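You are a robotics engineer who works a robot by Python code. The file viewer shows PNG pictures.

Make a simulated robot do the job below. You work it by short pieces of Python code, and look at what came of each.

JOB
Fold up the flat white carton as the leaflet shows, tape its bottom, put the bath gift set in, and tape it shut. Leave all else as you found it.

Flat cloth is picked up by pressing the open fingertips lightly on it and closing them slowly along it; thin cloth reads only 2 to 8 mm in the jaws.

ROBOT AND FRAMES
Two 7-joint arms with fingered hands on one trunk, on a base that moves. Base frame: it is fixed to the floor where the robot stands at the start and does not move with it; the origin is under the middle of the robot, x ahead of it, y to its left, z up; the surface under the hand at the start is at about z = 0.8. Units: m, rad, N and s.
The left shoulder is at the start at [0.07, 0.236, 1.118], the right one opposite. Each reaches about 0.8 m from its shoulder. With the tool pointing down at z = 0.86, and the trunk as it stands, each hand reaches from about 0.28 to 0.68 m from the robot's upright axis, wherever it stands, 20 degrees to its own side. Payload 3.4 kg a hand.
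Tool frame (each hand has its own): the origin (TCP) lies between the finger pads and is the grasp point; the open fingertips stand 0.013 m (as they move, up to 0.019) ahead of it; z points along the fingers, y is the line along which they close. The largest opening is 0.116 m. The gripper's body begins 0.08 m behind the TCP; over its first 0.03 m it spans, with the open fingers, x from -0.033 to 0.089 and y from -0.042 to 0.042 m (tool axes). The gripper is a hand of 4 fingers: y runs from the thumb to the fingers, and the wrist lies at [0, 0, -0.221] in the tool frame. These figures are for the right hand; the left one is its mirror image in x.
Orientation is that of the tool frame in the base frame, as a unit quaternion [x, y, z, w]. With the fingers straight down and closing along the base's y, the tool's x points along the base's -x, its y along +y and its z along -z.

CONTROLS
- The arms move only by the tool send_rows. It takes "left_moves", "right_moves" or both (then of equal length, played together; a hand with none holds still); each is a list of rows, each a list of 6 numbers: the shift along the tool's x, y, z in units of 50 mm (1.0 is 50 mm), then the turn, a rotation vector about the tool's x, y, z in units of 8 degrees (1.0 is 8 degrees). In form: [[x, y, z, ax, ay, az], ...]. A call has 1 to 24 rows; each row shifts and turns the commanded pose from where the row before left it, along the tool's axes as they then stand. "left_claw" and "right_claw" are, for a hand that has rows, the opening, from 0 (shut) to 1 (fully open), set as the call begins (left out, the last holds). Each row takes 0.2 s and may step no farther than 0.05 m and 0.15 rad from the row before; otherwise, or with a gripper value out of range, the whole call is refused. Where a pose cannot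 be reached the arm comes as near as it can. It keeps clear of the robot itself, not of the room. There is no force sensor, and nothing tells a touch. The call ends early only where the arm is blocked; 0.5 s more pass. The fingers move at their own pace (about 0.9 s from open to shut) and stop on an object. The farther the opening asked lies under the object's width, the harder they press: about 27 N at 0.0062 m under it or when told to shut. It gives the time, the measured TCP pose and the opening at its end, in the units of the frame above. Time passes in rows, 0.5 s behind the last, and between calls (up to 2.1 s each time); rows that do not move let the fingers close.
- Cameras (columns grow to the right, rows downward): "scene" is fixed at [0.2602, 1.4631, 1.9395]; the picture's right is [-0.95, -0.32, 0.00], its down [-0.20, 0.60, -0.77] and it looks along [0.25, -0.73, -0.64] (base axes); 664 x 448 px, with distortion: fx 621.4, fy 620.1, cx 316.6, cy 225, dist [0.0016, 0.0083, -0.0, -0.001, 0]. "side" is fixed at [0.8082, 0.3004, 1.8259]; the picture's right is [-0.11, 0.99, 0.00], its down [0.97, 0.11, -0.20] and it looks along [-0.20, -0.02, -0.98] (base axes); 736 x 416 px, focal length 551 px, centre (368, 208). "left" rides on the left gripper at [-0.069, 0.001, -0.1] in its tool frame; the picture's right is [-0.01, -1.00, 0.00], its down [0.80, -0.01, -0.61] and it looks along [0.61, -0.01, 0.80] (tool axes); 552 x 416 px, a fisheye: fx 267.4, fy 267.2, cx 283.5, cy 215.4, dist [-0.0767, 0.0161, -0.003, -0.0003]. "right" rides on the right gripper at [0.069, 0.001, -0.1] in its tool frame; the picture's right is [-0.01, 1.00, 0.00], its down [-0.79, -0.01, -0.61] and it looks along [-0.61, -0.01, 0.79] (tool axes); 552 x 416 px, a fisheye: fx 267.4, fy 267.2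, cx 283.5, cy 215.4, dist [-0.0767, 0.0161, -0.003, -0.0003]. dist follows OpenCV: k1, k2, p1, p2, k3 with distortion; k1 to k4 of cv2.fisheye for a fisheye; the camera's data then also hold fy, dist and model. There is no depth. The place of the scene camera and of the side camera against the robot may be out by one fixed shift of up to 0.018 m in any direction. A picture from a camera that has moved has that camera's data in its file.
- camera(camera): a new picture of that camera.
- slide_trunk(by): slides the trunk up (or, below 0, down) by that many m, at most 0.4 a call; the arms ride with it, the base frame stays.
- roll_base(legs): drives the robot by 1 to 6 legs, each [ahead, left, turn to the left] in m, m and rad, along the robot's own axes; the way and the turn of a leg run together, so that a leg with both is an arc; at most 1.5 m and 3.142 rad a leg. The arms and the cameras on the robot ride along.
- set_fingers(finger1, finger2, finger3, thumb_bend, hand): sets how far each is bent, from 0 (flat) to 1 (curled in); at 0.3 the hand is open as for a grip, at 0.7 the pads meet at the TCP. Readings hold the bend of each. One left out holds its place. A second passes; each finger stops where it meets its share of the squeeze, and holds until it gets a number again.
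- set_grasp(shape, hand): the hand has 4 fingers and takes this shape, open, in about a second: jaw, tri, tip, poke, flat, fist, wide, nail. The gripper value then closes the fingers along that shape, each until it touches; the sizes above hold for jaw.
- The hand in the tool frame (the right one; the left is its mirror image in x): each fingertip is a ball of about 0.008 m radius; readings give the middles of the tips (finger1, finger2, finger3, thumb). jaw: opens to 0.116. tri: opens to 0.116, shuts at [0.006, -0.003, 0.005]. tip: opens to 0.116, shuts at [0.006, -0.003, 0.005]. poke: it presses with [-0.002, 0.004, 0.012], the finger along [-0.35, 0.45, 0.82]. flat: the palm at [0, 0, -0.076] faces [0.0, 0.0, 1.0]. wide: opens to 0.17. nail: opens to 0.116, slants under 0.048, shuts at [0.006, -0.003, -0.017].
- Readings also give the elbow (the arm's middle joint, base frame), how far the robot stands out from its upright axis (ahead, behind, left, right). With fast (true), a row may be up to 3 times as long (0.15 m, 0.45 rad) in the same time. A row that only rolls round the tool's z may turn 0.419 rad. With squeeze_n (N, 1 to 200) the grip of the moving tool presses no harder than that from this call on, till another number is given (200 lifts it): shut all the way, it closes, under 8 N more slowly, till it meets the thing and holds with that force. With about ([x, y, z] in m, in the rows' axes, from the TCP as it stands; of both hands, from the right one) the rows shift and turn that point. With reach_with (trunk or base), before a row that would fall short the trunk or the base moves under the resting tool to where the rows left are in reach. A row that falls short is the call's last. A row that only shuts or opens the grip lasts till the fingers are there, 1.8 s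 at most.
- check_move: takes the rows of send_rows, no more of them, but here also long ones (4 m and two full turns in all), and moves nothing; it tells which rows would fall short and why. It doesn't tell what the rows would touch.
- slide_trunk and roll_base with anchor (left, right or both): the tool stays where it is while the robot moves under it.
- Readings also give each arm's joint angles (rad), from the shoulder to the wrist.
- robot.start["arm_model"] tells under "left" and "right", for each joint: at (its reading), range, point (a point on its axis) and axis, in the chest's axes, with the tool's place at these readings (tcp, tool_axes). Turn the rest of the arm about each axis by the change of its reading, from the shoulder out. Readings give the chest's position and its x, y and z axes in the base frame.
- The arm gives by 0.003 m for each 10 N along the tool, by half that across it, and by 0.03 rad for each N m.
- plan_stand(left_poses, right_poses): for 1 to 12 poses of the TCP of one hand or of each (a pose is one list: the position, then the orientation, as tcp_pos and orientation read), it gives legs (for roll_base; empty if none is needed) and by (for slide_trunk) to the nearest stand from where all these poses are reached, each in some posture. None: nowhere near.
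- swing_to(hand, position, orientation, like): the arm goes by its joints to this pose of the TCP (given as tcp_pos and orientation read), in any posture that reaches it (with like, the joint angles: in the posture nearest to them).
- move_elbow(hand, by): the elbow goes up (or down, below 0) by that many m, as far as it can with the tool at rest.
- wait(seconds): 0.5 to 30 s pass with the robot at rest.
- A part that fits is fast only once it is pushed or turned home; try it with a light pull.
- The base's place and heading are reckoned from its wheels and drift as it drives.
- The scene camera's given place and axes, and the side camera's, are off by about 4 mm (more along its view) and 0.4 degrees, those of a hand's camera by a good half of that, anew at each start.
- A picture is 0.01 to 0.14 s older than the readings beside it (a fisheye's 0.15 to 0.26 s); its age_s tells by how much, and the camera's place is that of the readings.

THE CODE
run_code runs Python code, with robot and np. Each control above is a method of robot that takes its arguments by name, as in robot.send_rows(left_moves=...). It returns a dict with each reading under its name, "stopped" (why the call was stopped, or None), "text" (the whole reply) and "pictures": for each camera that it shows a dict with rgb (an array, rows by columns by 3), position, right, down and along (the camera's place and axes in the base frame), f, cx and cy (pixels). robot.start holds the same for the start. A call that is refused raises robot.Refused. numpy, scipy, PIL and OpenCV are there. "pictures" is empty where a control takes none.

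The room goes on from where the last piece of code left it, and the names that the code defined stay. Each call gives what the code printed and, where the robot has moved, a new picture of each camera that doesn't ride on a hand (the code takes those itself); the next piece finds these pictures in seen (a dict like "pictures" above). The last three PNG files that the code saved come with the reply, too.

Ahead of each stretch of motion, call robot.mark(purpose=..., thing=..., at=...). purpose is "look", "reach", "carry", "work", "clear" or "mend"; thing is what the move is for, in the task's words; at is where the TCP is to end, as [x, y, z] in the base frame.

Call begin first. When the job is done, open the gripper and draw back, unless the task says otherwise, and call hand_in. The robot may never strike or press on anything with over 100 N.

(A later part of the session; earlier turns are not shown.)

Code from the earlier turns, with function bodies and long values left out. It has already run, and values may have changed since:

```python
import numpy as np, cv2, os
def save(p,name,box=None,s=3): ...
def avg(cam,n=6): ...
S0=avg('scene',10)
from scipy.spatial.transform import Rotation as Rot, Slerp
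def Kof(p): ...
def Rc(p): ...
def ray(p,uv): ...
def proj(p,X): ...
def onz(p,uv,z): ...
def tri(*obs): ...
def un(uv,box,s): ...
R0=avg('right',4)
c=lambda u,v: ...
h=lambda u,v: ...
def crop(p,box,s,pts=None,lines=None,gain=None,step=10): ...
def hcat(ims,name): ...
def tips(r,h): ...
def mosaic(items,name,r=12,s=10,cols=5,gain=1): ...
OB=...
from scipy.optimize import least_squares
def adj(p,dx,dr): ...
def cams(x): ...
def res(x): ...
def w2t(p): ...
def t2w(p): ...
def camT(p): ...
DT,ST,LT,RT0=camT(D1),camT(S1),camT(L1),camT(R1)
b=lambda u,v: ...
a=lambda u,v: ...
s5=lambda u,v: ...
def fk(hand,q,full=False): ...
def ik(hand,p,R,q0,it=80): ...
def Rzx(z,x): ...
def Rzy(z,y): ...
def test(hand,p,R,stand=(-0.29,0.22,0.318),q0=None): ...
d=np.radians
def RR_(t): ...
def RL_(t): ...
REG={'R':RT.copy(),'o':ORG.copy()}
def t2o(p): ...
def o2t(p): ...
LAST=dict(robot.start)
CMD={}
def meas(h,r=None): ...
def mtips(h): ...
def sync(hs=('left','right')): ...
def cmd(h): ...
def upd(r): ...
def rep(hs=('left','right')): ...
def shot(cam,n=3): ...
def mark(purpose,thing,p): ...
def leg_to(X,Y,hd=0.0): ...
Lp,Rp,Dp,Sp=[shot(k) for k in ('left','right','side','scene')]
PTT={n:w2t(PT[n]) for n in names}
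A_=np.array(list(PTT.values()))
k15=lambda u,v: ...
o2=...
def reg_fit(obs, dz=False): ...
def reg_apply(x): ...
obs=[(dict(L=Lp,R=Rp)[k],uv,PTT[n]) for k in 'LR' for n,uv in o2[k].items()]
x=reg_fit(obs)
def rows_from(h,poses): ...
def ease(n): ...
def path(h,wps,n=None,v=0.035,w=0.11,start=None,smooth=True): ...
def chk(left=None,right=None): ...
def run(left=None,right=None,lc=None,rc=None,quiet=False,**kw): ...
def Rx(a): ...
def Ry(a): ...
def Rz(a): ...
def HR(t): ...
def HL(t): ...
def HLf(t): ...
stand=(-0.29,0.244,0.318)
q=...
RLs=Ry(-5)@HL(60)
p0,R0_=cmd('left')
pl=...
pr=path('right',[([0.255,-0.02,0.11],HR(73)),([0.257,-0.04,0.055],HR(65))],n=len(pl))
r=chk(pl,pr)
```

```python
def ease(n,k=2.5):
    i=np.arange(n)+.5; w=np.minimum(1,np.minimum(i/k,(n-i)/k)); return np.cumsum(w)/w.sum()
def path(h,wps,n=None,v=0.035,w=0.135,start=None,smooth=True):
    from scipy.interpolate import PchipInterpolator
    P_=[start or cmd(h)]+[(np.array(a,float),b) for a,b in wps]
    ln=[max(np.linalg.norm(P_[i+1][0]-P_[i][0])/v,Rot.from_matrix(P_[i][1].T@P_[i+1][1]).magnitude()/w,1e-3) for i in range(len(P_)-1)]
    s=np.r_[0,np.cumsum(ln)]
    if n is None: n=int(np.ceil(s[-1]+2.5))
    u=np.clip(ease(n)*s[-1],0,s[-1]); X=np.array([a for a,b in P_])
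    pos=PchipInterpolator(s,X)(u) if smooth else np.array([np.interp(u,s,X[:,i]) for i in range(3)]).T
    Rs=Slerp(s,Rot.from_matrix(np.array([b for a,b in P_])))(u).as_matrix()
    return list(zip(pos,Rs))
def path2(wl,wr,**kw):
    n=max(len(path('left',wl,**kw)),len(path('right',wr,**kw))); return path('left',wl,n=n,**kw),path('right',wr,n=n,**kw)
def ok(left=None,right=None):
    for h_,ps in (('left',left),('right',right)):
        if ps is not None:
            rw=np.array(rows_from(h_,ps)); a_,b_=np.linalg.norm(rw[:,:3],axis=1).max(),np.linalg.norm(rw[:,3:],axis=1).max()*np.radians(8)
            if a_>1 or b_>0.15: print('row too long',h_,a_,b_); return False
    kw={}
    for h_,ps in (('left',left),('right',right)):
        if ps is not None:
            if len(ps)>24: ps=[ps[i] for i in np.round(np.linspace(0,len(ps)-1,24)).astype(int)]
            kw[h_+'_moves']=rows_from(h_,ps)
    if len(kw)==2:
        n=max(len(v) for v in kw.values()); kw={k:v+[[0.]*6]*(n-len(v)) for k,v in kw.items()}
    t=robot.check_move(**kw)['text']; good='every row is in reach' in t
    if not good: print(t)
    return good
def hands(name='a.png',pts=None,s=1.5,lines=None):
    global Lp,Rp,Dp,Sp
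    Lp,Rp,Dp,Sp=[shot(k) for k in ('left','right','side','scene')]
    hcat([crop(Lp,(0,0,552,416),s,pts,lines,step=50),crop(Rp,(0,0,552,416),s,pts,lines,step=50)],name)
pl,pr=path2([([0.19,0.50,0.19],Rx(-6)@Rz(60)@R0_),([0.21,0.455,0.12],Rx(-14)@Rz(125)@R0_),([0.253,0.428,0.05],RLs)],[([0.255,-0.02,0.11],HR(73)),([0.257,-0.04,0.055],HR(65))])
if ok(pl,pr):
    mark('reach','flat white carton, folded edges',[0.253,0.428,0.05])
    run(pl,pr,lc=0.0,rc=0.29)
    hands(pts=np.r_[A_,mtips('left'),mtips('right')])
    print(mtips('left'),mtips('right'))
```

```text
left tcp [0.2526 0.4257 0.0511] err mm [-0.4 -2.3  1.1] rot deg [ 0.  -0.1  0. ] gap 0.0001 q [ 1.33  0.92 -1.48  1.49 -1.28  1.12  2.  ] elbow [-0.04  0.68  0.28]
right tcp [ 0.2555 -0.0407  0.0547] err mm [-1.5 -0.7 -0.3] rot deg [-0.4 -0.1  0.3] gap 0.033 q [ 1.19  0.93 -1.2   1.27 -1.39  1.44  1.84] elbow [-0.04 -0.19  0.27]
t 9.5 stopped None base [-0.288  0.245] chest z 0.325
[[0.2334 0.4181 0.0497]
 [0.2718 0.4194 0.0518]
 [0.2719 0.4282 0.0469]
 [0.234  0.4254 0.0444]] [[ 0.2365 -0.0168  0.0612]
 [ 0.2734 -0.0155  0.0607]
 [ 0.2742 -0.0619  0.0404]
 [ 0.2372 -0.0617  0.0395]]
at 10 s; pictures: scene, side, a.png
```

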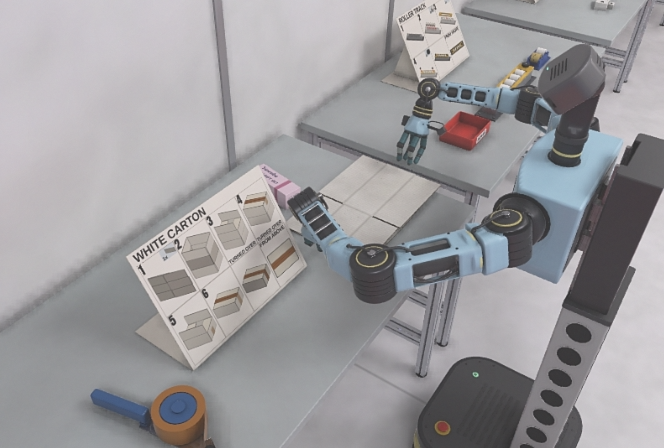

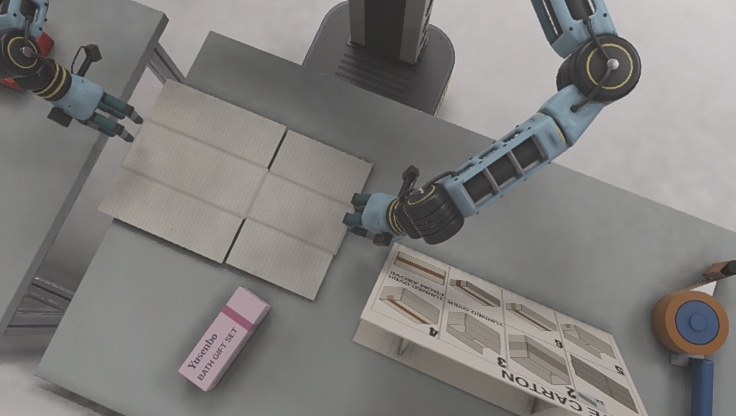

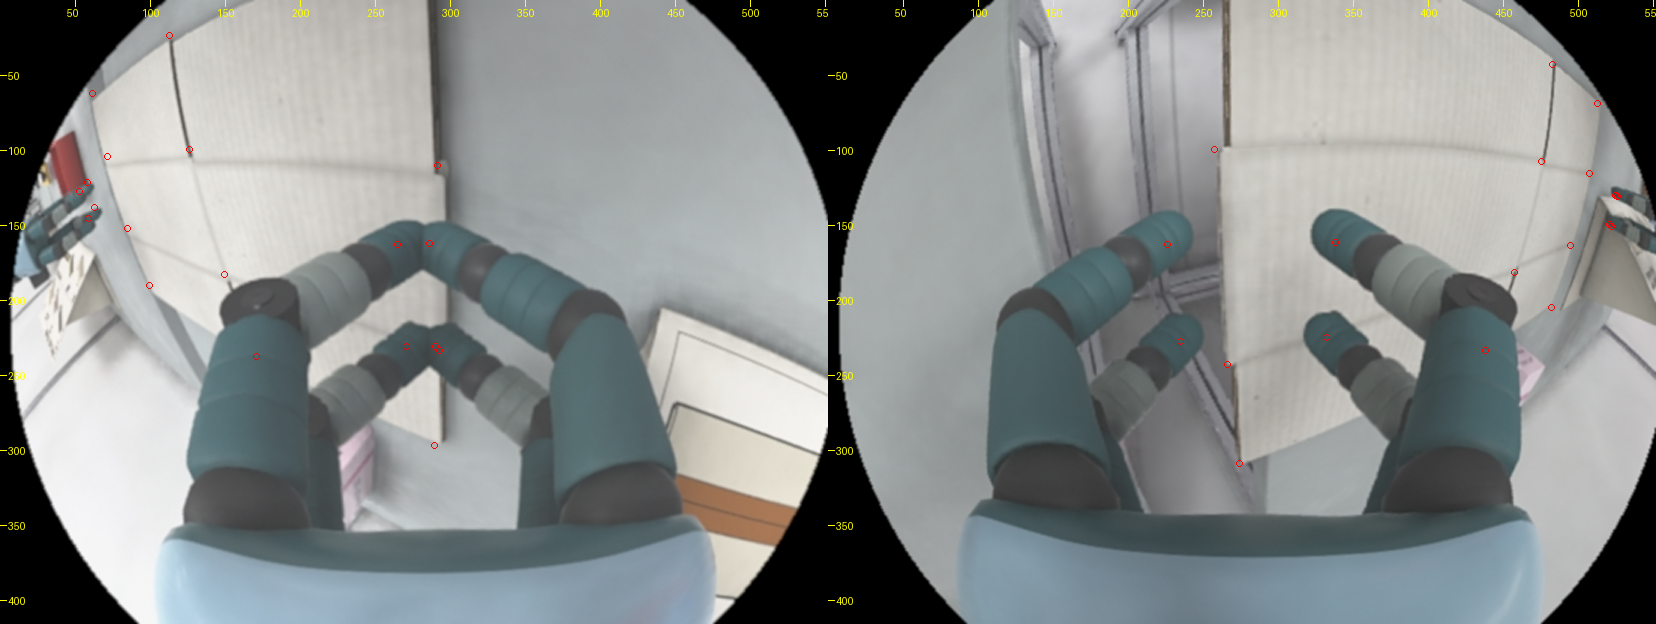

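```python
def onplane(p,uv,p0,n):
    o,dd=ray(p,uv); return o+dd*((np.array(p0)-o)@n)/(dd@n)
for h_,pp,sx,uvs in (('right',Rp,1,[(1165-828,238),(1127-828,258),(1035-828,312),(1055-828,500),(1335-828,235),(1378-828,258),(1478-828,305),(1450-828,500)]),('left',Lp,-1,[(408,245),(370,265),(260,305),(245,505),(438,245),(478,268),(585,320),(615,500)])):
    p,R=meas(h_)
    for uv in uvs: print(h_,R.T@(onplane(pp,k15(*uv),p+R[:,0]*0.019*sx,R[:,0])-p))
hcat([crop(Lp,(260,80,330,160),8,gain=1),crop(Rp,(230,70,300,150),8,gain=1)],'a.png')
hcat([crop(Lp,(260,240,330,310),8,gain=1),crop(Rp,(235,225,305,320),8,gain=1)],'b.png')
```

```text
right [ 0.019  -0.0266  0.0084]
right [ 0.019  -0.0356 -0.0038]
right [ 0.019  -0.0543 -0.0294]
right [ 0.019  -0.0295 -0.0781]
right [0.019  0.0252 0.0092]
right [ 0.019   0.0351 -0.0053]
right [ 0.019   0.0572 -0.028 ]
right [ 0.019   0.0293 -0.0783]
left [-0.019   0.0037  0.0035]
left [-0.019   0.0132 -0.0083]
left [-0.019   0.0379 -0.0264]
left [-0.019   0.025  -0.0768]
left [-0.019  -0.0048  0.0037]
left [-0.019  -0.0147 -0.0094]
left [-0.019  -0.0371 -0.0314]
left [-0.019  -0.0293 -0.0761]
at 10 s; pictures: a.png, b.png
```

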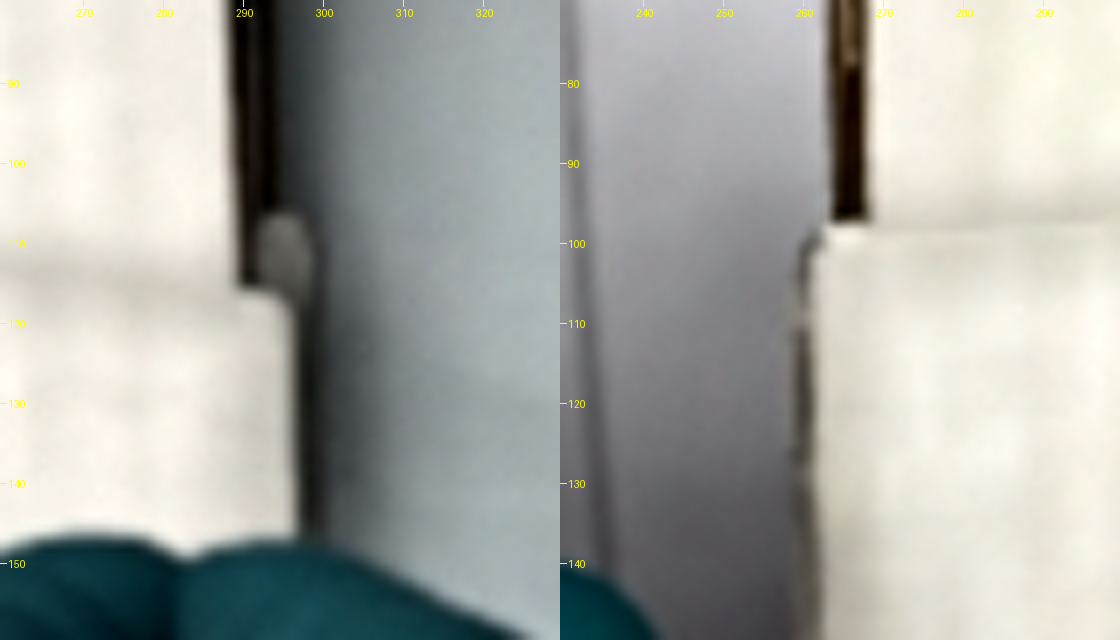

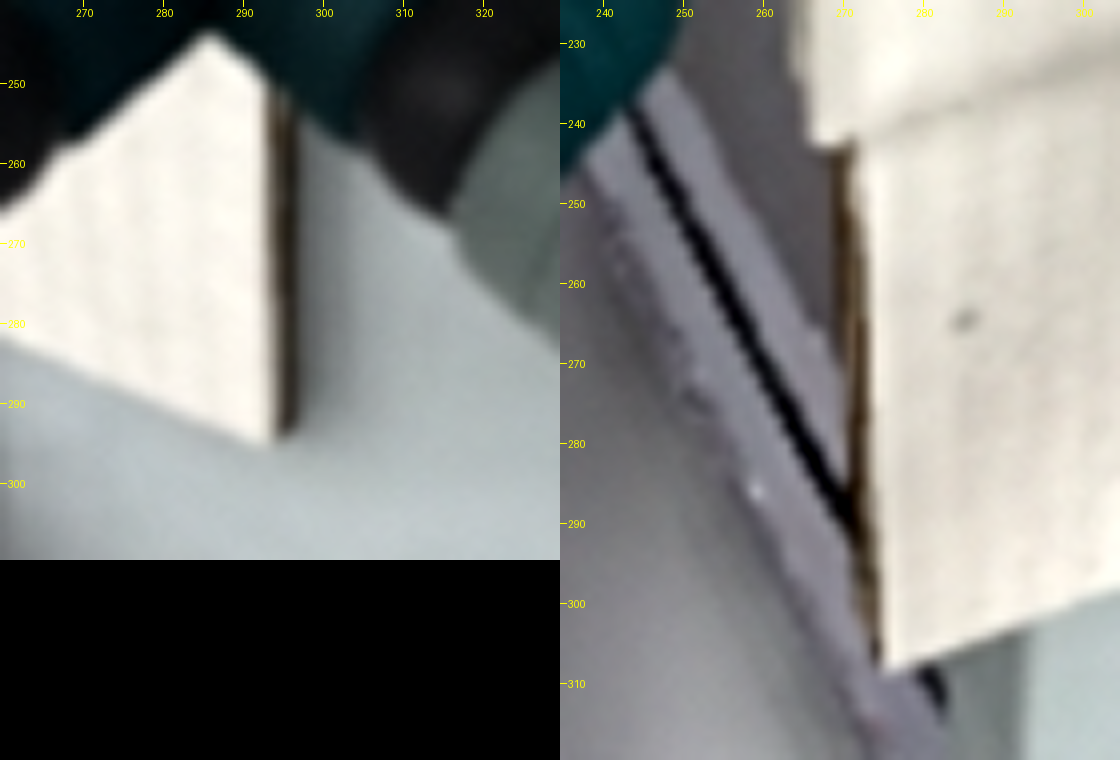

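```python
for z in (0.004,0.006,0.008):
    print(z,'C flap',onz(Lp,(289,115.3),z),'fl',onz(Lp,(294,295.3),z),'C fold',onz(Lp,(299,113),z-0.003))
for z in (0.010,0.0125,0.015):
    print(z,'A flap',onz(Rp,(268.5,97),z),onz(Rp,(271.7,241.5),z),'fr',onz(Rp,(275,309),z),'fold',onz(Rp,(259,120),z-0.003))
print(tri((Lp,(294,295.3)),(DT,OB['D']['fl'])),tri((Rp,(275,309)),(DT,OB['D']['fr']),(RT0,OB['R']['fr'])))
print(tri((Lp,(289,115.3)),(ST,(337,250.3)),(LT,(326.3,23.2))),tri((Rp,(268.5,97)),(RT0,(310.5,64)),(DT,(147,118.3))))
LL,WW=0.26,0.178
def finger2d(g):
    # tip, knuckle, base in (|y|,z)
    return np.array([[g,0.005],[np.interp(g,[0.005,0.025,0.066],[0.038,0.055,0.062]),np.interp(g,[0.005,0.025,0.066],[-0.029,-0.029,-0.033])],[0.029,-0.078]])
def segd(P_,a,b):
    t=np.clip(((P_-a)@(b-a))/((b-a)@(b-a)),0,1); return np.linalg.norm(P_-(a+t[:,None]*(b-a)),axis=1)
def fork(th,t,Yc=0.4055,g=0.0245,dz=0.001,z0=0.003):
    Dp_=np.array([Yc-LL,z0]); Ap=Dp_+WW*np.array([-np.cos(d(th)),np.sin(d(th))])
    zz=np.array([np.cos(d(t)),-np.sin(d(t))]); n=np.array([np.sin(d(t)),np.cos(d(t))])
    z=Ap[1]+0.003+0.008+dz-(0.005*zz+g*n)[1]
    f=finger2d(g); s=np.linspace(0,1,30)[:,None]; pts=f[0]*(1-s)+f[1]*s; rad=0.008+0.002*s[:,0]
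    for Y in np.arange(Ap[0]-0.08,Ap[0]+0.08,0.0002):
        P_=np.array([Y,z])+pts[:,1:2]*zz-pts[:,0:1]*n
        cl=segd(P_,Ap,Dp_)-rad-0.003
        if cl.min()<0: return np.array([Y,z]),Ap,s[cl.argmin(),0]
for th in (2,5,10,20,30,45,60,75,90,105):
    t=np.interp(th,[0,90,120],[68,48,35]); print(th,t,fork(th,t))
```

```text
0.004 C flap [0.2289 0.4048 0.004 ] fl [0.4159 0.4064 0.004 ] C fold [0.2277 0.4096 0.001 ]
0.006 C flap [0.2281 0.4059 0.006 ] fl [0.4121 0.4075 0.006 ] C fold [0.2269 0.4106 0.003 ]
0.008 C flap [0.2273 0.407  0.008 ] fl [0.4083 0.4086 0.008 ] C fold [0.2261 0.4117 0.005 ]
0.01 A flap [ 0.2161 -0.0289  0.01  ] [ 0.3219 -0.0301  0.01  ] fr [ 0.4159 -0.0304  0.01  ] fold [ 0.23   -0.0338  0.007 ]
0.0125 A flap [ 0.2155 -0.0298  0.0125] [ 0.3194 -0.031   0.0125] fr [ 0.4117 -0.0313  0.0125] fold [ 0.2292 -0.0347  0.0095]
0.015 A flap [ 0.215  -0.0308  0.015 ] [ 0.317 -0.032  0.015] fr [ 0.4075 -0.0323  0.015 ] fold [ 0.2284 -0.0356  0.012 ]
(array([0.4119, 0.4057, 0.0061]), array([0.0017, 0.0017])) (array([ 0.4107, -0.032 ,  0.0131]), array([0.0005, 0.0009, 0.0006]))
(array([0.2249, 0.4063, 0.0071]), array([0.0026, 0.0015, 0.0012])) (array([ 0.2161, -0.0299,  0.0103]), array([0.0009, 0.0011, 0.0003]))
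2 67.55555555555556 (array([-0.0202,  0.0165]), array([-0.0324,  0.0092]), np.float64(0.0))
5 66.88888888888889 (array([-0.0194,  0.0255]), array([-0.0318,  0.0185]), np.float64(0.0))
10 65.77777777777777 (array([-0.0168,  0.0404]), array([-0.0298,  0.0339]), np.float64(0.0))
20 63.55555555555556 (array([-0.007 ,  0.0694]), array([-0.0218,  0.0639]), np.float64(0.0))
30 61.333333333333336 (array([0.0085, 0.0966]), array([-0.0087,  0.092 ]), np.float64(0.0))
45 58.0 (array([0.0362, 0.1321]), array([0.0196, 0.1289]), np.float64(0.0))
60 54.66666666666667 (array([0.0705, 0.1591]), array([0.0565, 0.1572]), np.float64(0.0))
75 51.333333333333336 (array([0.1092, 0.1755]), array([0.0994, 0.1749]), np.float64(0.0))
90 48.0 (array([0.1495, 0.1803]), array([0.1455, 0.181 ]), np.float64(0.0))
105 41.5 (array([0.1862, 0.1719]), array([0.1916, 0.1749]), np.float64(0.0))
at 10 s; pictures: none, as the robot has not moved
```

```python
RLs=Ry(-3)@HL(60)
def fpose(th,X=0.26,Yc=0.407,dy=0,**kw):
    t=np.interp(th,[0,90,120],[68,48,35]); p,_,_=fork(th,t,Yc=Yc,**kw); return (np.array([X,p[0]+dy,p[1]]),HR(t))
pl,pr=path2([([0.255,0.426,0.025],RLs),([0.255,0.4225,0.0142],RLs)],[([0.26,-0.031,0.027],HR(67.5)),([0.26,-0.025,0.0185],HR(67.5))],v=0.01)
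if ok(pl,pr):
    mark('reach','flat white carton, folded edges',pr[-1][0]); run(pl,pr)
    hands(); print(mtips('left'),mtips('right'))
```

```text
left tcp [0.2547 0.4217 0.0129] err mm [-0.3 -0.8 -1.3] rot deg [ 0.1 -0.2  0. ] gap 0.0001 q [ 1.27  0.85 -1.5   1.4  -1.28  1.09  1.96] elbow [-0.03  0.66  0.27]
right tcp [ 0.2574 -0.0265  0.0196] err mm [-2.6 -1.5  1.1] rot deg [ 0.1 -0.1  0.1] gap 0.033 q [ 1.15  0.88 -1.23  1.26 -1.45  1.37  1.86] elbow [-0.04 -0.19  0.25]
t 11.3 stopped None base [-0.288  0.245] chest z 0.325
[[0.2354 0.4141 0.0121]
 [0.2739 0.4154 0.013 ]
 [0.2737 0.4242 0.0081]
 [0.236  0.4224 0.0083]] [[ 0.2384 -0.0023  0.0252]
 [ 0.2753 -0.0012  0.0247]
 [ 0.2761 -0.0482  0.006 ]
 [ 0.2391 -0.0479  0.0051]]
at 11 s; pictures: scene, side, a.png
```

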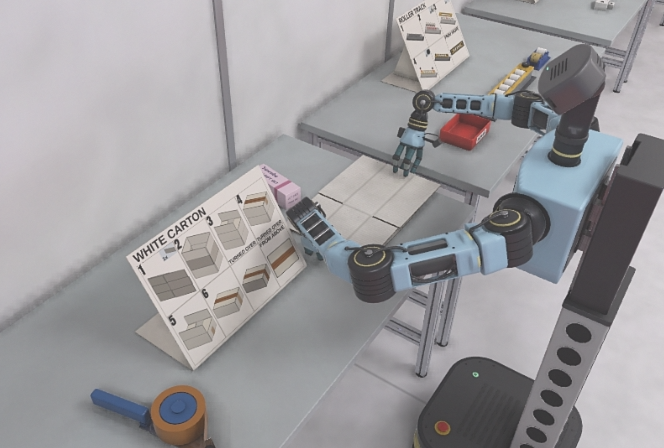

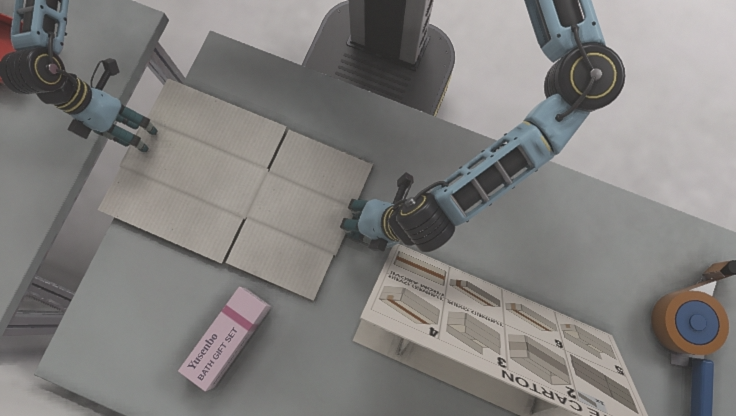

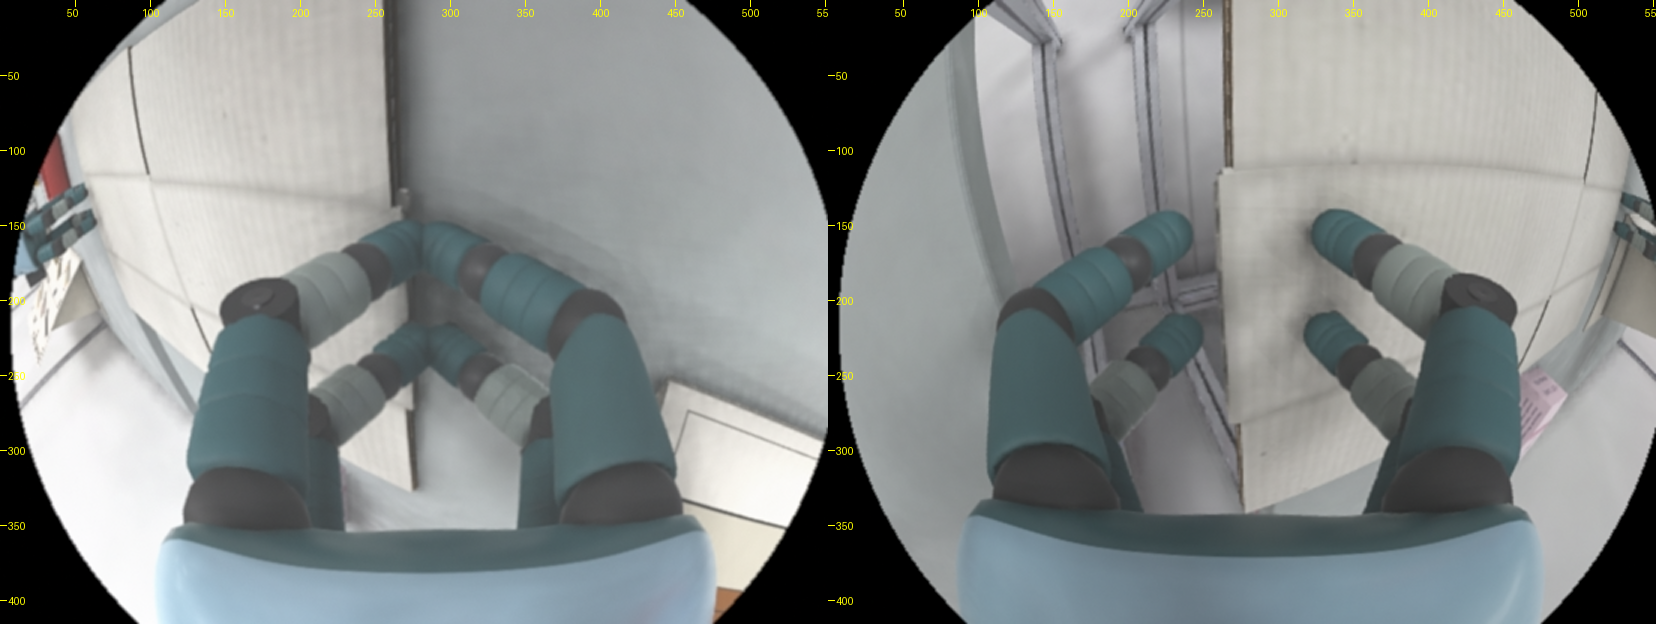

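```python
w=[([0.26,-0.021,0.0155],HR(67.5))]+[fpose(th,Yc=0.409,dy=0.002) for th in (3,6,10,15,20,25,30,35)]
pr=path('right',w,v=0.008)
print(len(pr))
if ok(None,pr):
    mark('work','open the flat carton',pr[-1][0]); run(None,pr); rep(['left'])
    hands(); print(mtips('left'),mtips('right'))
```

```text
17
right tcp [0.258  0.0225 0.1087] err mm [-2.  -0.1 -0.6] rot deg [-0.1  0.1 -0.2] gap 0.0328 q [ 1.25  0.87 -1.15  1.35 -1.34  1.47  2.  ] elbow [-0.03 -0.19  0.27]
t 15.3 stopped None base [-0.288  0.245] chest z 0.325
left tcp [0.2549 0.4222 0.013 ] err mm [-0.1 -0.3 -1.2] rot deg [ 0.1 -0.1 -0.1] gap 0.0001 q [ 1.27  0.85 -1.5   1.39 -1.28  1.1   1.96] elbow [-0.03  0.66  0.27]
t 15.3 stopped None base [-0.288  0.245] chest z 0.325
[[0.2356 0.4147 0.0123]
 [0.2741 0.4158 0.0131]
 [0.274  0.4247 0.0082]
 [0.2362 0.423  0.0085]] [[0.2394 0.0442 0.1165]
 [0.2771 0.0445 0.1168]
 [0.2773 0.0026 0.0931]
 [0.2395 0.0031 0.0918]]
at 15 s; pictures: scene, side, a.png
```

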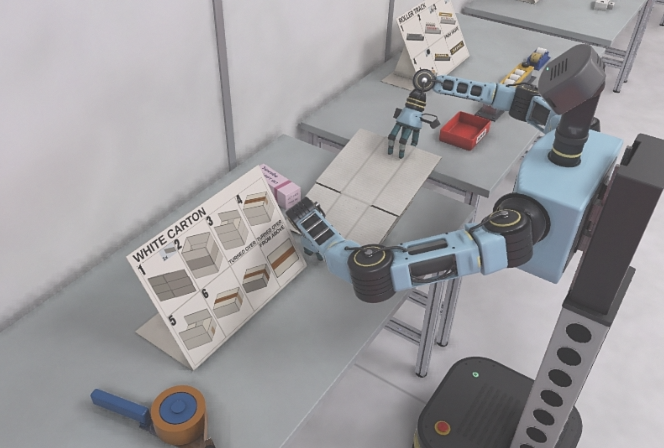

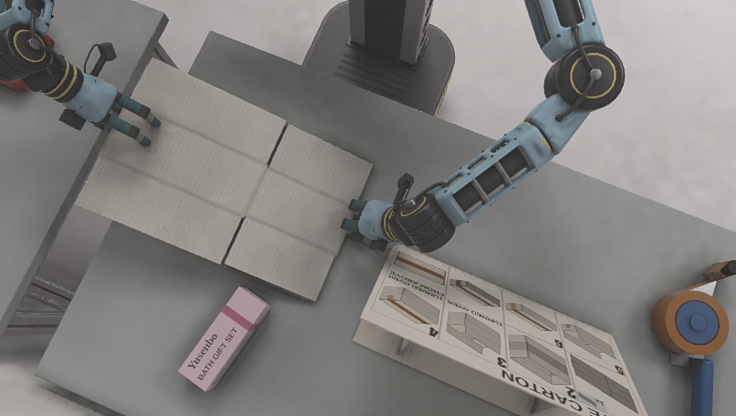

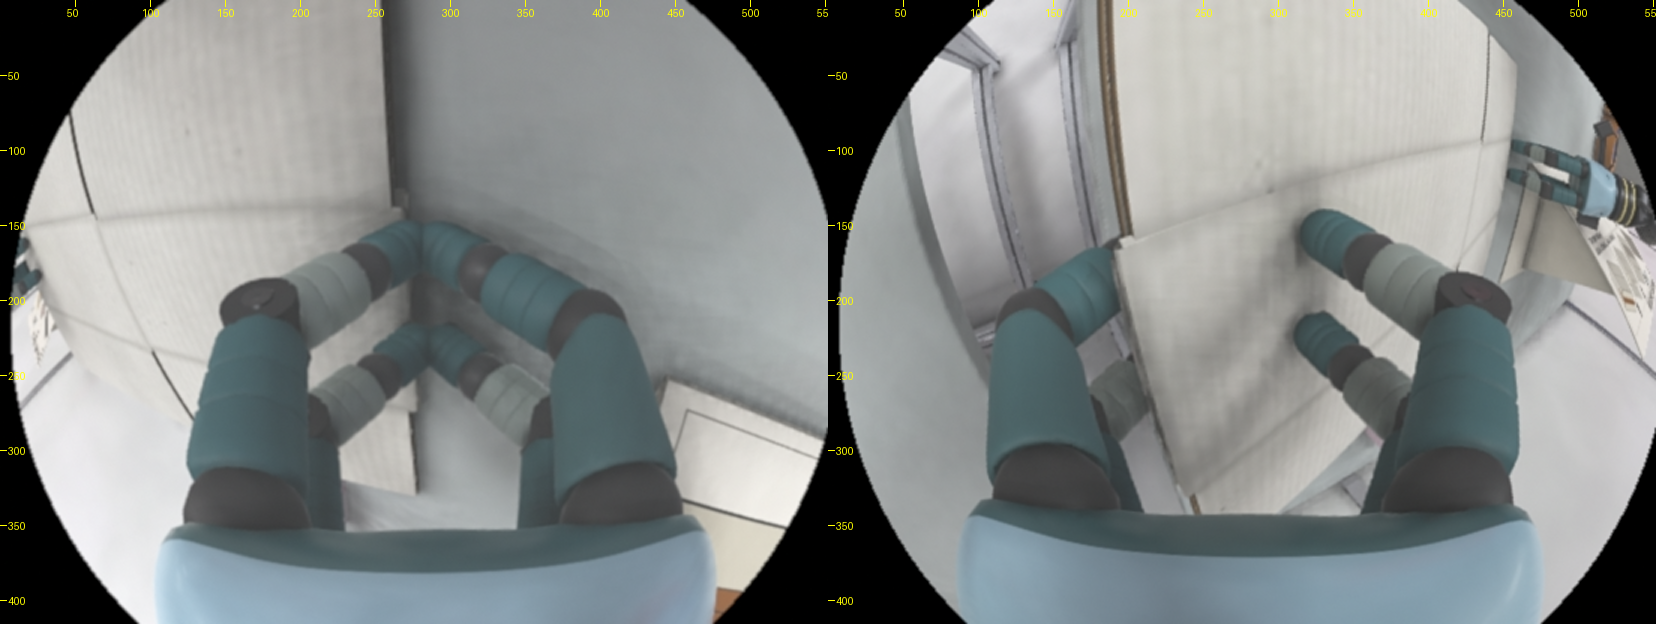

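```python
print(LAST['right_fingertips'],LAST['right_bend'])
crop(Sp,(280,110,460,270),6,gain=1).save('a.png')
crop(Dp,(60,45,390,315),3.5,gain=1,step=20).save('b.png')
crop(Rp,(90,120,470,350),3,gain=1,step=20,pts=mtips('right')).save('c.png')
```

```text
[[0.0187, 0.0227, 0.004], [-0.019, 0.0232, 0.0039], [-0.0194, -0.0249, 0.0037], [0.0184, -0.0253, 0.0051]] [0.6, 0.6, 0.59, 0.58]
at 15 s; pictures: a.png, b.png, c.png
```

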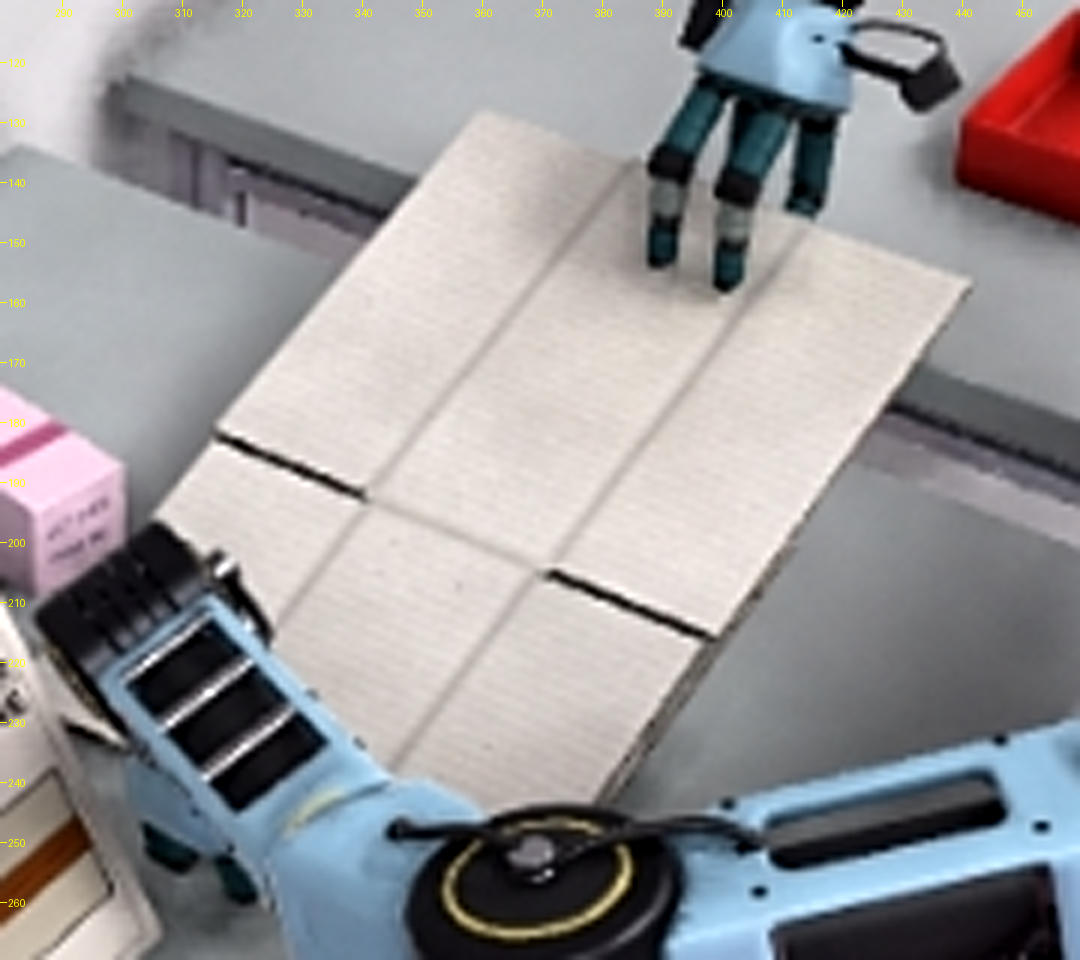

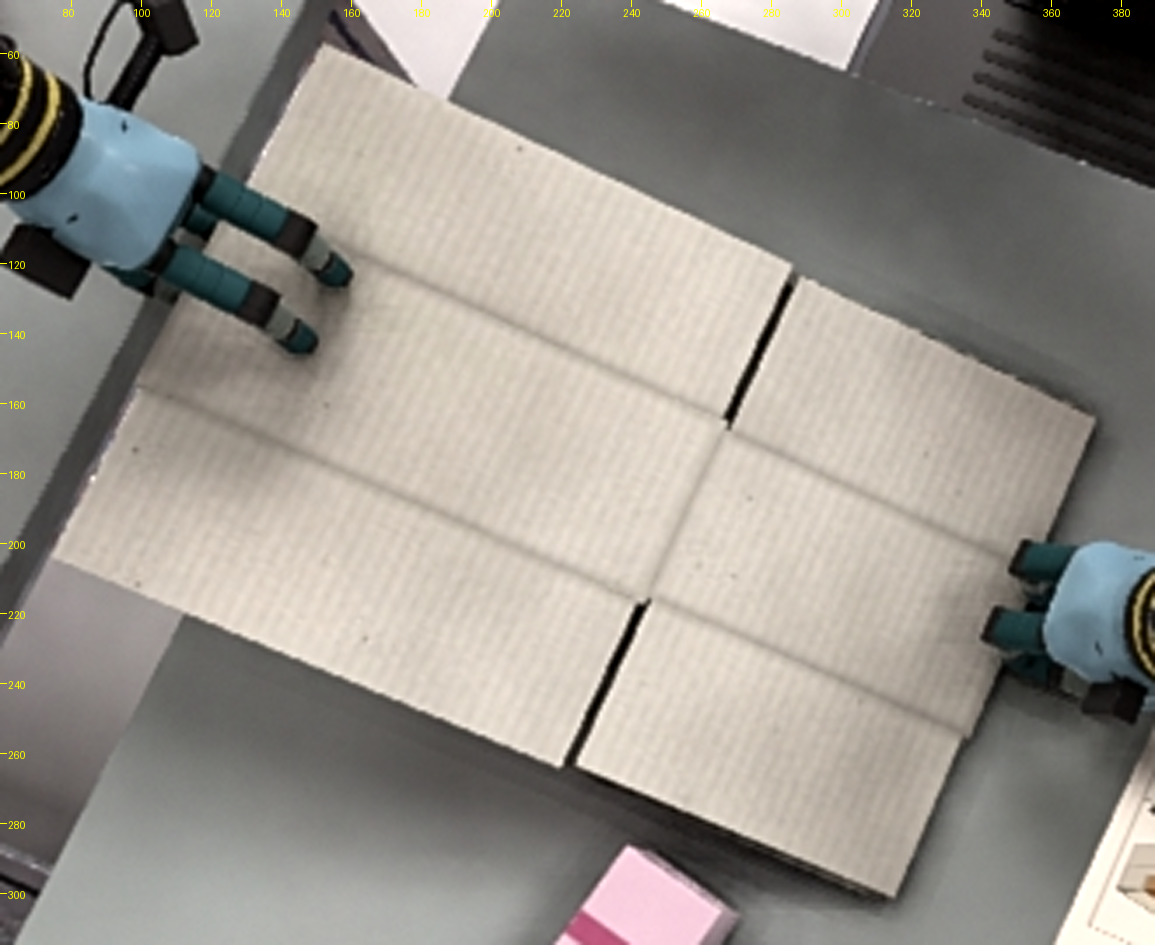

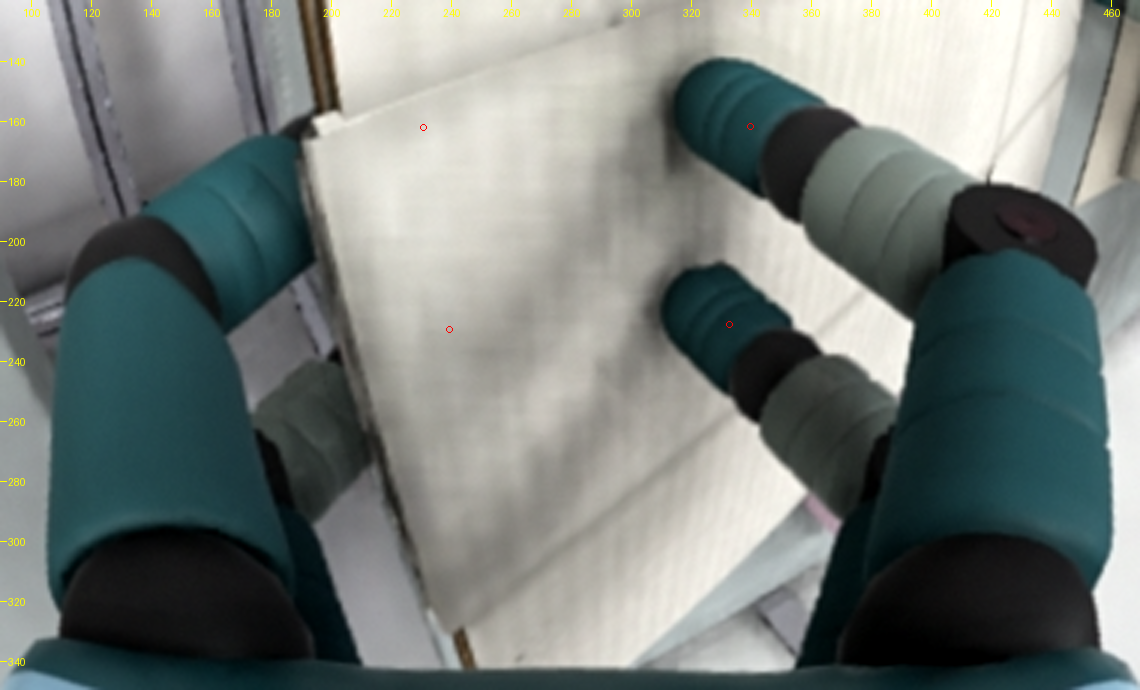

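```python
sb=lambda u,v:un((u,v),(280,110),6); db=lambda u,v:un((u,v),(60,45),3.5)
Q={}
for n,(s_,d_) in dict(nr=((972,283),(322,43)),fr=((482,110),(50,556)),ns=((712,638),(797,272)),fs=((216,434),(568,767)),nc=((545,572),(728,426)),fc=((368,498),(647,600))).items():
    Q[n]=tri((Sp,sb(*s_)),(Dp,db(*d_))); print(n,Q[n])
sa=lambda u,v:un((u,v),(280,170),8)
for n in ('ns','fs','fc','nl','l1','l2'): print('before',n,tri((ST,OB['S'][n]),(DT,OB['D'][n])))
print('nl',onz(Dp,db(1097,418),0.006),onz(Dp,db(895,898),0.006))
hcat([crop(Sp,(370,195,425,250),10,gain=1),crop(S0,(365,205,420,260),10,gain=1)],'a.png')
```

```text
nr (array([ 0.1327, -0.0149,  0.1183]), array([0.0011, 0.0011]))
fr (array([ 0.4173, -0.0155,  0.1185]), array([0.0011, 0.0011]))
ns (array([0.1342, 0.2361, 0.056 ]), array([0.0002, 0.0002]))
fs (array([0.4142, 0.2359, 0.0559]), array([0.0005, 0.0005]))
nc (array([0.2238, 0.2368, 0.055 ]), array([0.0003, 0.0003]))
fc (array([0.323 , 0.2372, 0.0564]), array([0., 0.]))
before ns (array([0.1329, 0.2286, 0.0117]), array([0.0015, 0.0015]))
before fs (array([0.4116, 0.2264, 0.0134]), array([0.0004, 0.0004]))
before fc (array([0.3224, 0.2266, 0.0115]), array([0.0001, 0.0001]))
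before nl (array([0.1338, 0.4059, 0.006 ]), array([0.0009, 0.0009]))
before l1 (array([0.2244, 0.4073, 0.0061]), array([0.0001, 0.0001]))
before l2 (array([0.3224, 0.4063, 0.005 ]), array([0.0007, 0.0007]))
nl [0.1346 0.4066 0.006 ] [0.4121 0.4072 0.006 ]
at 15 s; pictures: a.png
```

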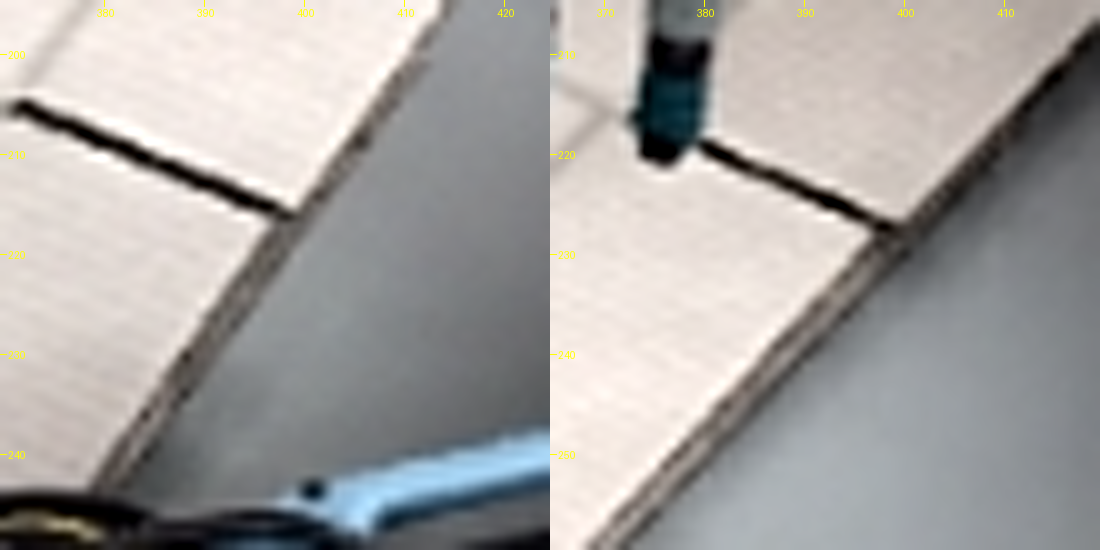

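```python
p_,R_=np.array(robot.start['right_tcp_pos']),Rot.from_quat(robot.start['right_orientation']).as_matrix()
for uv in [(292,328),(278,350),(232,422),(305,640),(845,318),(855,342),(905,415),(828,640)]: print(R_.T@(onplane(R0,h(*uv),p_+R_[:,0]*0.019,R_[:,0])-p_))
p,R=meas('right'); e=onplane(Rp,(197,162),[0.2195,0,0],np.array([1,0,0])); e2=onplane(Rp,(240,330),[0.3225,0,0],np.array([1,0,0])); print(e,e2,R.T@(e-p),R.T@(e2-p))
def crook(A,t,y=-0.040,z=-0.031,X=0.26):
    zz=np.array([np.cos(d(t)),-np.sin(d(t))]); n=np.array([np.sin(d(t)),np.cos(d(t))]); q=np.array(A)-y*n-z*zz
    return np.array([X,q[0],q[1]]),HR(t)
A0=np.array([-0.0155,0.1153]); ud=np.array([np.cos(d(15)),-np.sin(d(15))])
print(crook(A0,65),cmd('right'))
pr=path('right',[crook(A0+0.004*ud,65)],v=0.006,w=0.03)
if ok(None,pr):
    mark('work','open the flat carton',pr[-1][0]); run(None,pr); rep(['left'])
    hands(); print(LAST['left_fingertips'],LAST['right_fingertips'])
```

```text
[ 0.019  -0.0695  0.0094]
[ 0.019  -0.0677 -0.002 ]
[ 0.019  -0.0646 -0.0301]
[ 0.019  -0.0307 -0.0725]
[0.019  0.0696 0.0131]
[ 0.019   0.0657 -0.0003]
[ 0.019   0.0631 -0.0294]
[ 0.019   0.0282 -0.0727]
[ 0.2195 -0.0175  0.1266] [ 0.3225 -0.0165  0.122 ] [ 0.0384 -0.026  -0.0354] [-0.0646 -0.027  -0.0307]
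(array([0.26  , 0.0339, 0.1041]), array([[-1.    ,  0.    ,  0.    ],
       [ 0.    ,  0.9063,  0.4226],
       [ 0.    ,  0.4226, -0.9063]])) (array([0.26  , 0.0226, 0.1093]), array([[-1.    ,  0.    ,  0.    ],
       [-0.    ,  0.868 ,  0.4966],
       [ 0.    ,  0.4966, -0.868 ]]))
right tcp [0.258  0.0318 0.1077] err mm [-2.  -6.   4.6] rot deg [ 2.4 -0.4 -0.1] gap 0.0335 q [ 1.26  0.85 -1.17  1.38 -1.39  1.47  2.05] elbow [-0.03 -0.18  0.28]
t 17.2 stopped None base [-0.288  0.245] chest z 0.325
left tcp [0.2533 0.4247 0.0147] err mm [-1.7  2.2  0.5] rot deg [ 0.6 -0.1 -0.4] gap 0.0001 q [ 1.27  0.85 -1.5   1.39 -1.28  1.11  1.94] elbow [-0.03  0.66  0.27]
t 17.2 stopped None base [-0.288  0.245] chest z 0.325
[[-0.0194, 0.0049, 0.0031], [0.0192, 0.005, 0.004], [0.0188, -0.0051, 0.0038], [-0.0188, -0.0043, 0.0043]] [[0.0187, 0.0227, 0.004], [-0.0188, 0.0206, 0.0031], [-0.0189, -0.022, 0.0027], [0.0189, -0.0214, 0.0026]]
at 17 s; pictures: scene, side, a.png
```

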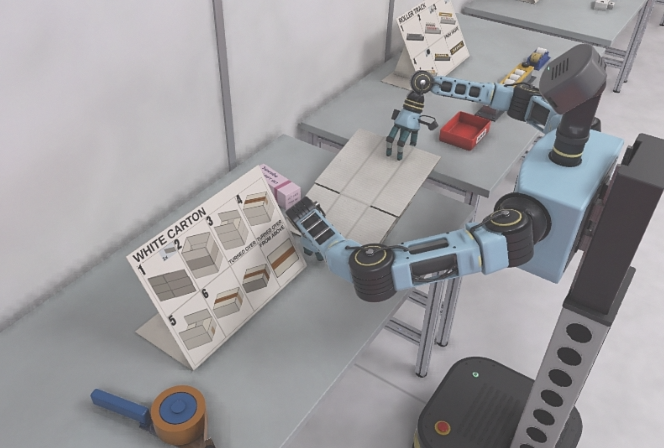

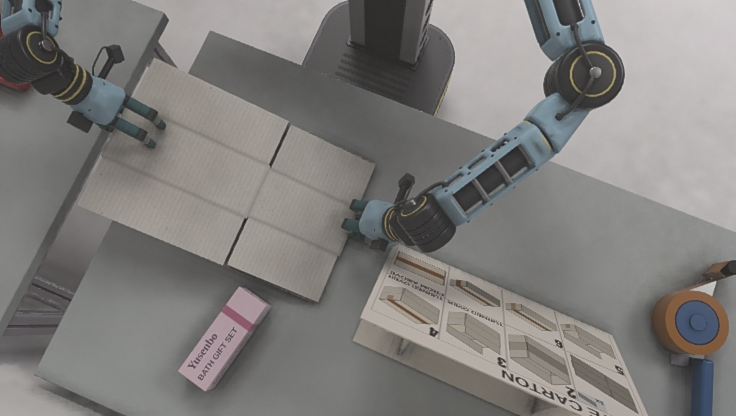

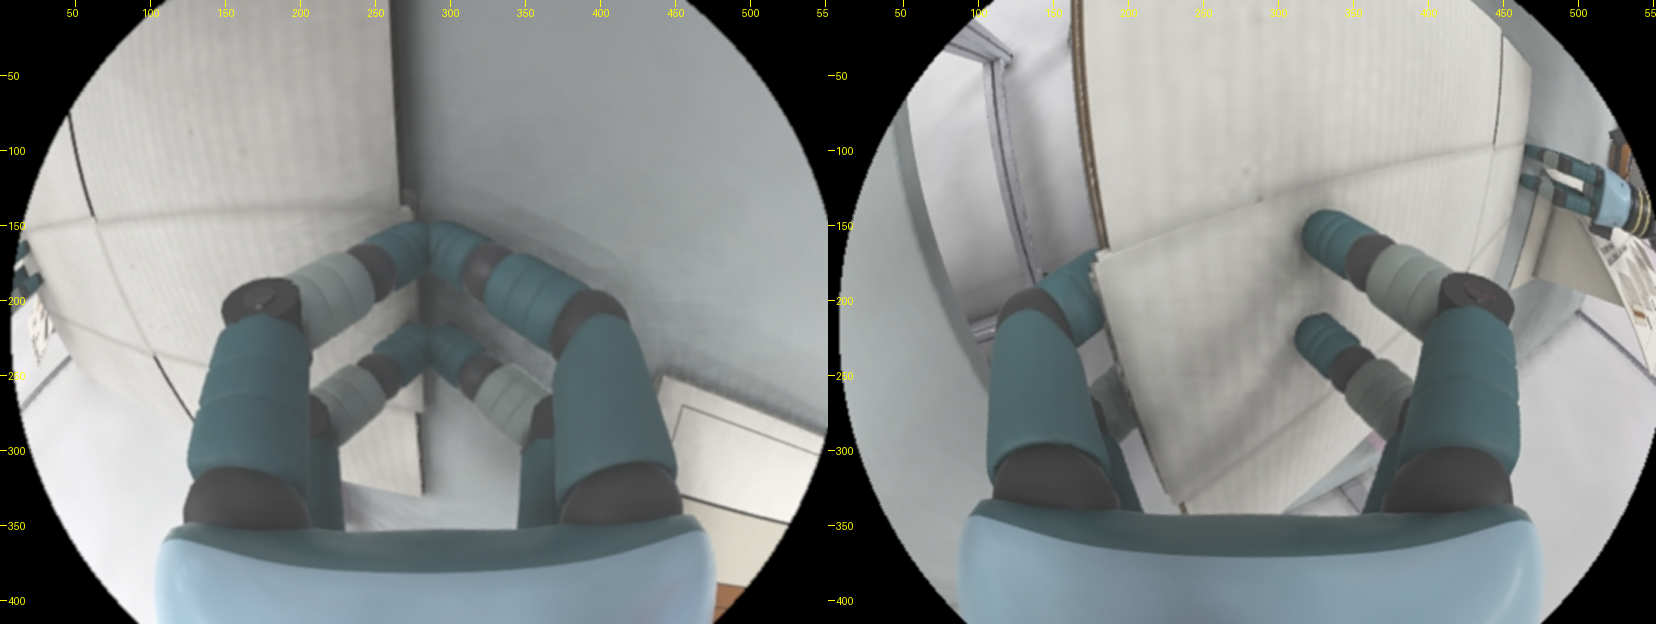

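```python
p,R=meas('right'); ex=np.array([1.,0,0])
hcat([crop(Rp,(90,120,380,350),3,gain=1,step=20,pts=mtips('right')),crop(Lp,(230,100,340,300),3,gain=1,step=20,pts=mtips('left'))],'a.png')
crop(Sp,(350,110,450,240),8,gain=1,pts=mtips('right')).save('b.png')
crop(Dp,(60,45,390,315),3.5,gain=1,step=20,pts=mtips('right')).save('c.png')
e=onplane(Rp,(181,169),[0.2205,0,0],ex); e2=onplane(Rp,(232,335),[0.3235,0,0],ex); print(e,e2,R.T@(e-p),R.T@(e2-p)); print(mtips('right'),LAST['right_bend'])
```

```text
[ 0.2205 -0.0097  0.1231] [ 0.3235 -0.0096  0.1231] [ 0.0373 -0.0296 -0.033 ] [-0.0657 -0.0297 -0.0322]
[[0.2393 0.0538 0.1145]
 [0.2768 0.0514 0.1146]
 [0.277  0.0134 0.0953]
 [0.2392 0.014  0.0954]] [0.61, 0.61, 0.61, 0.58]
at 17 s; pictures: a.png, b.png, c.png
```

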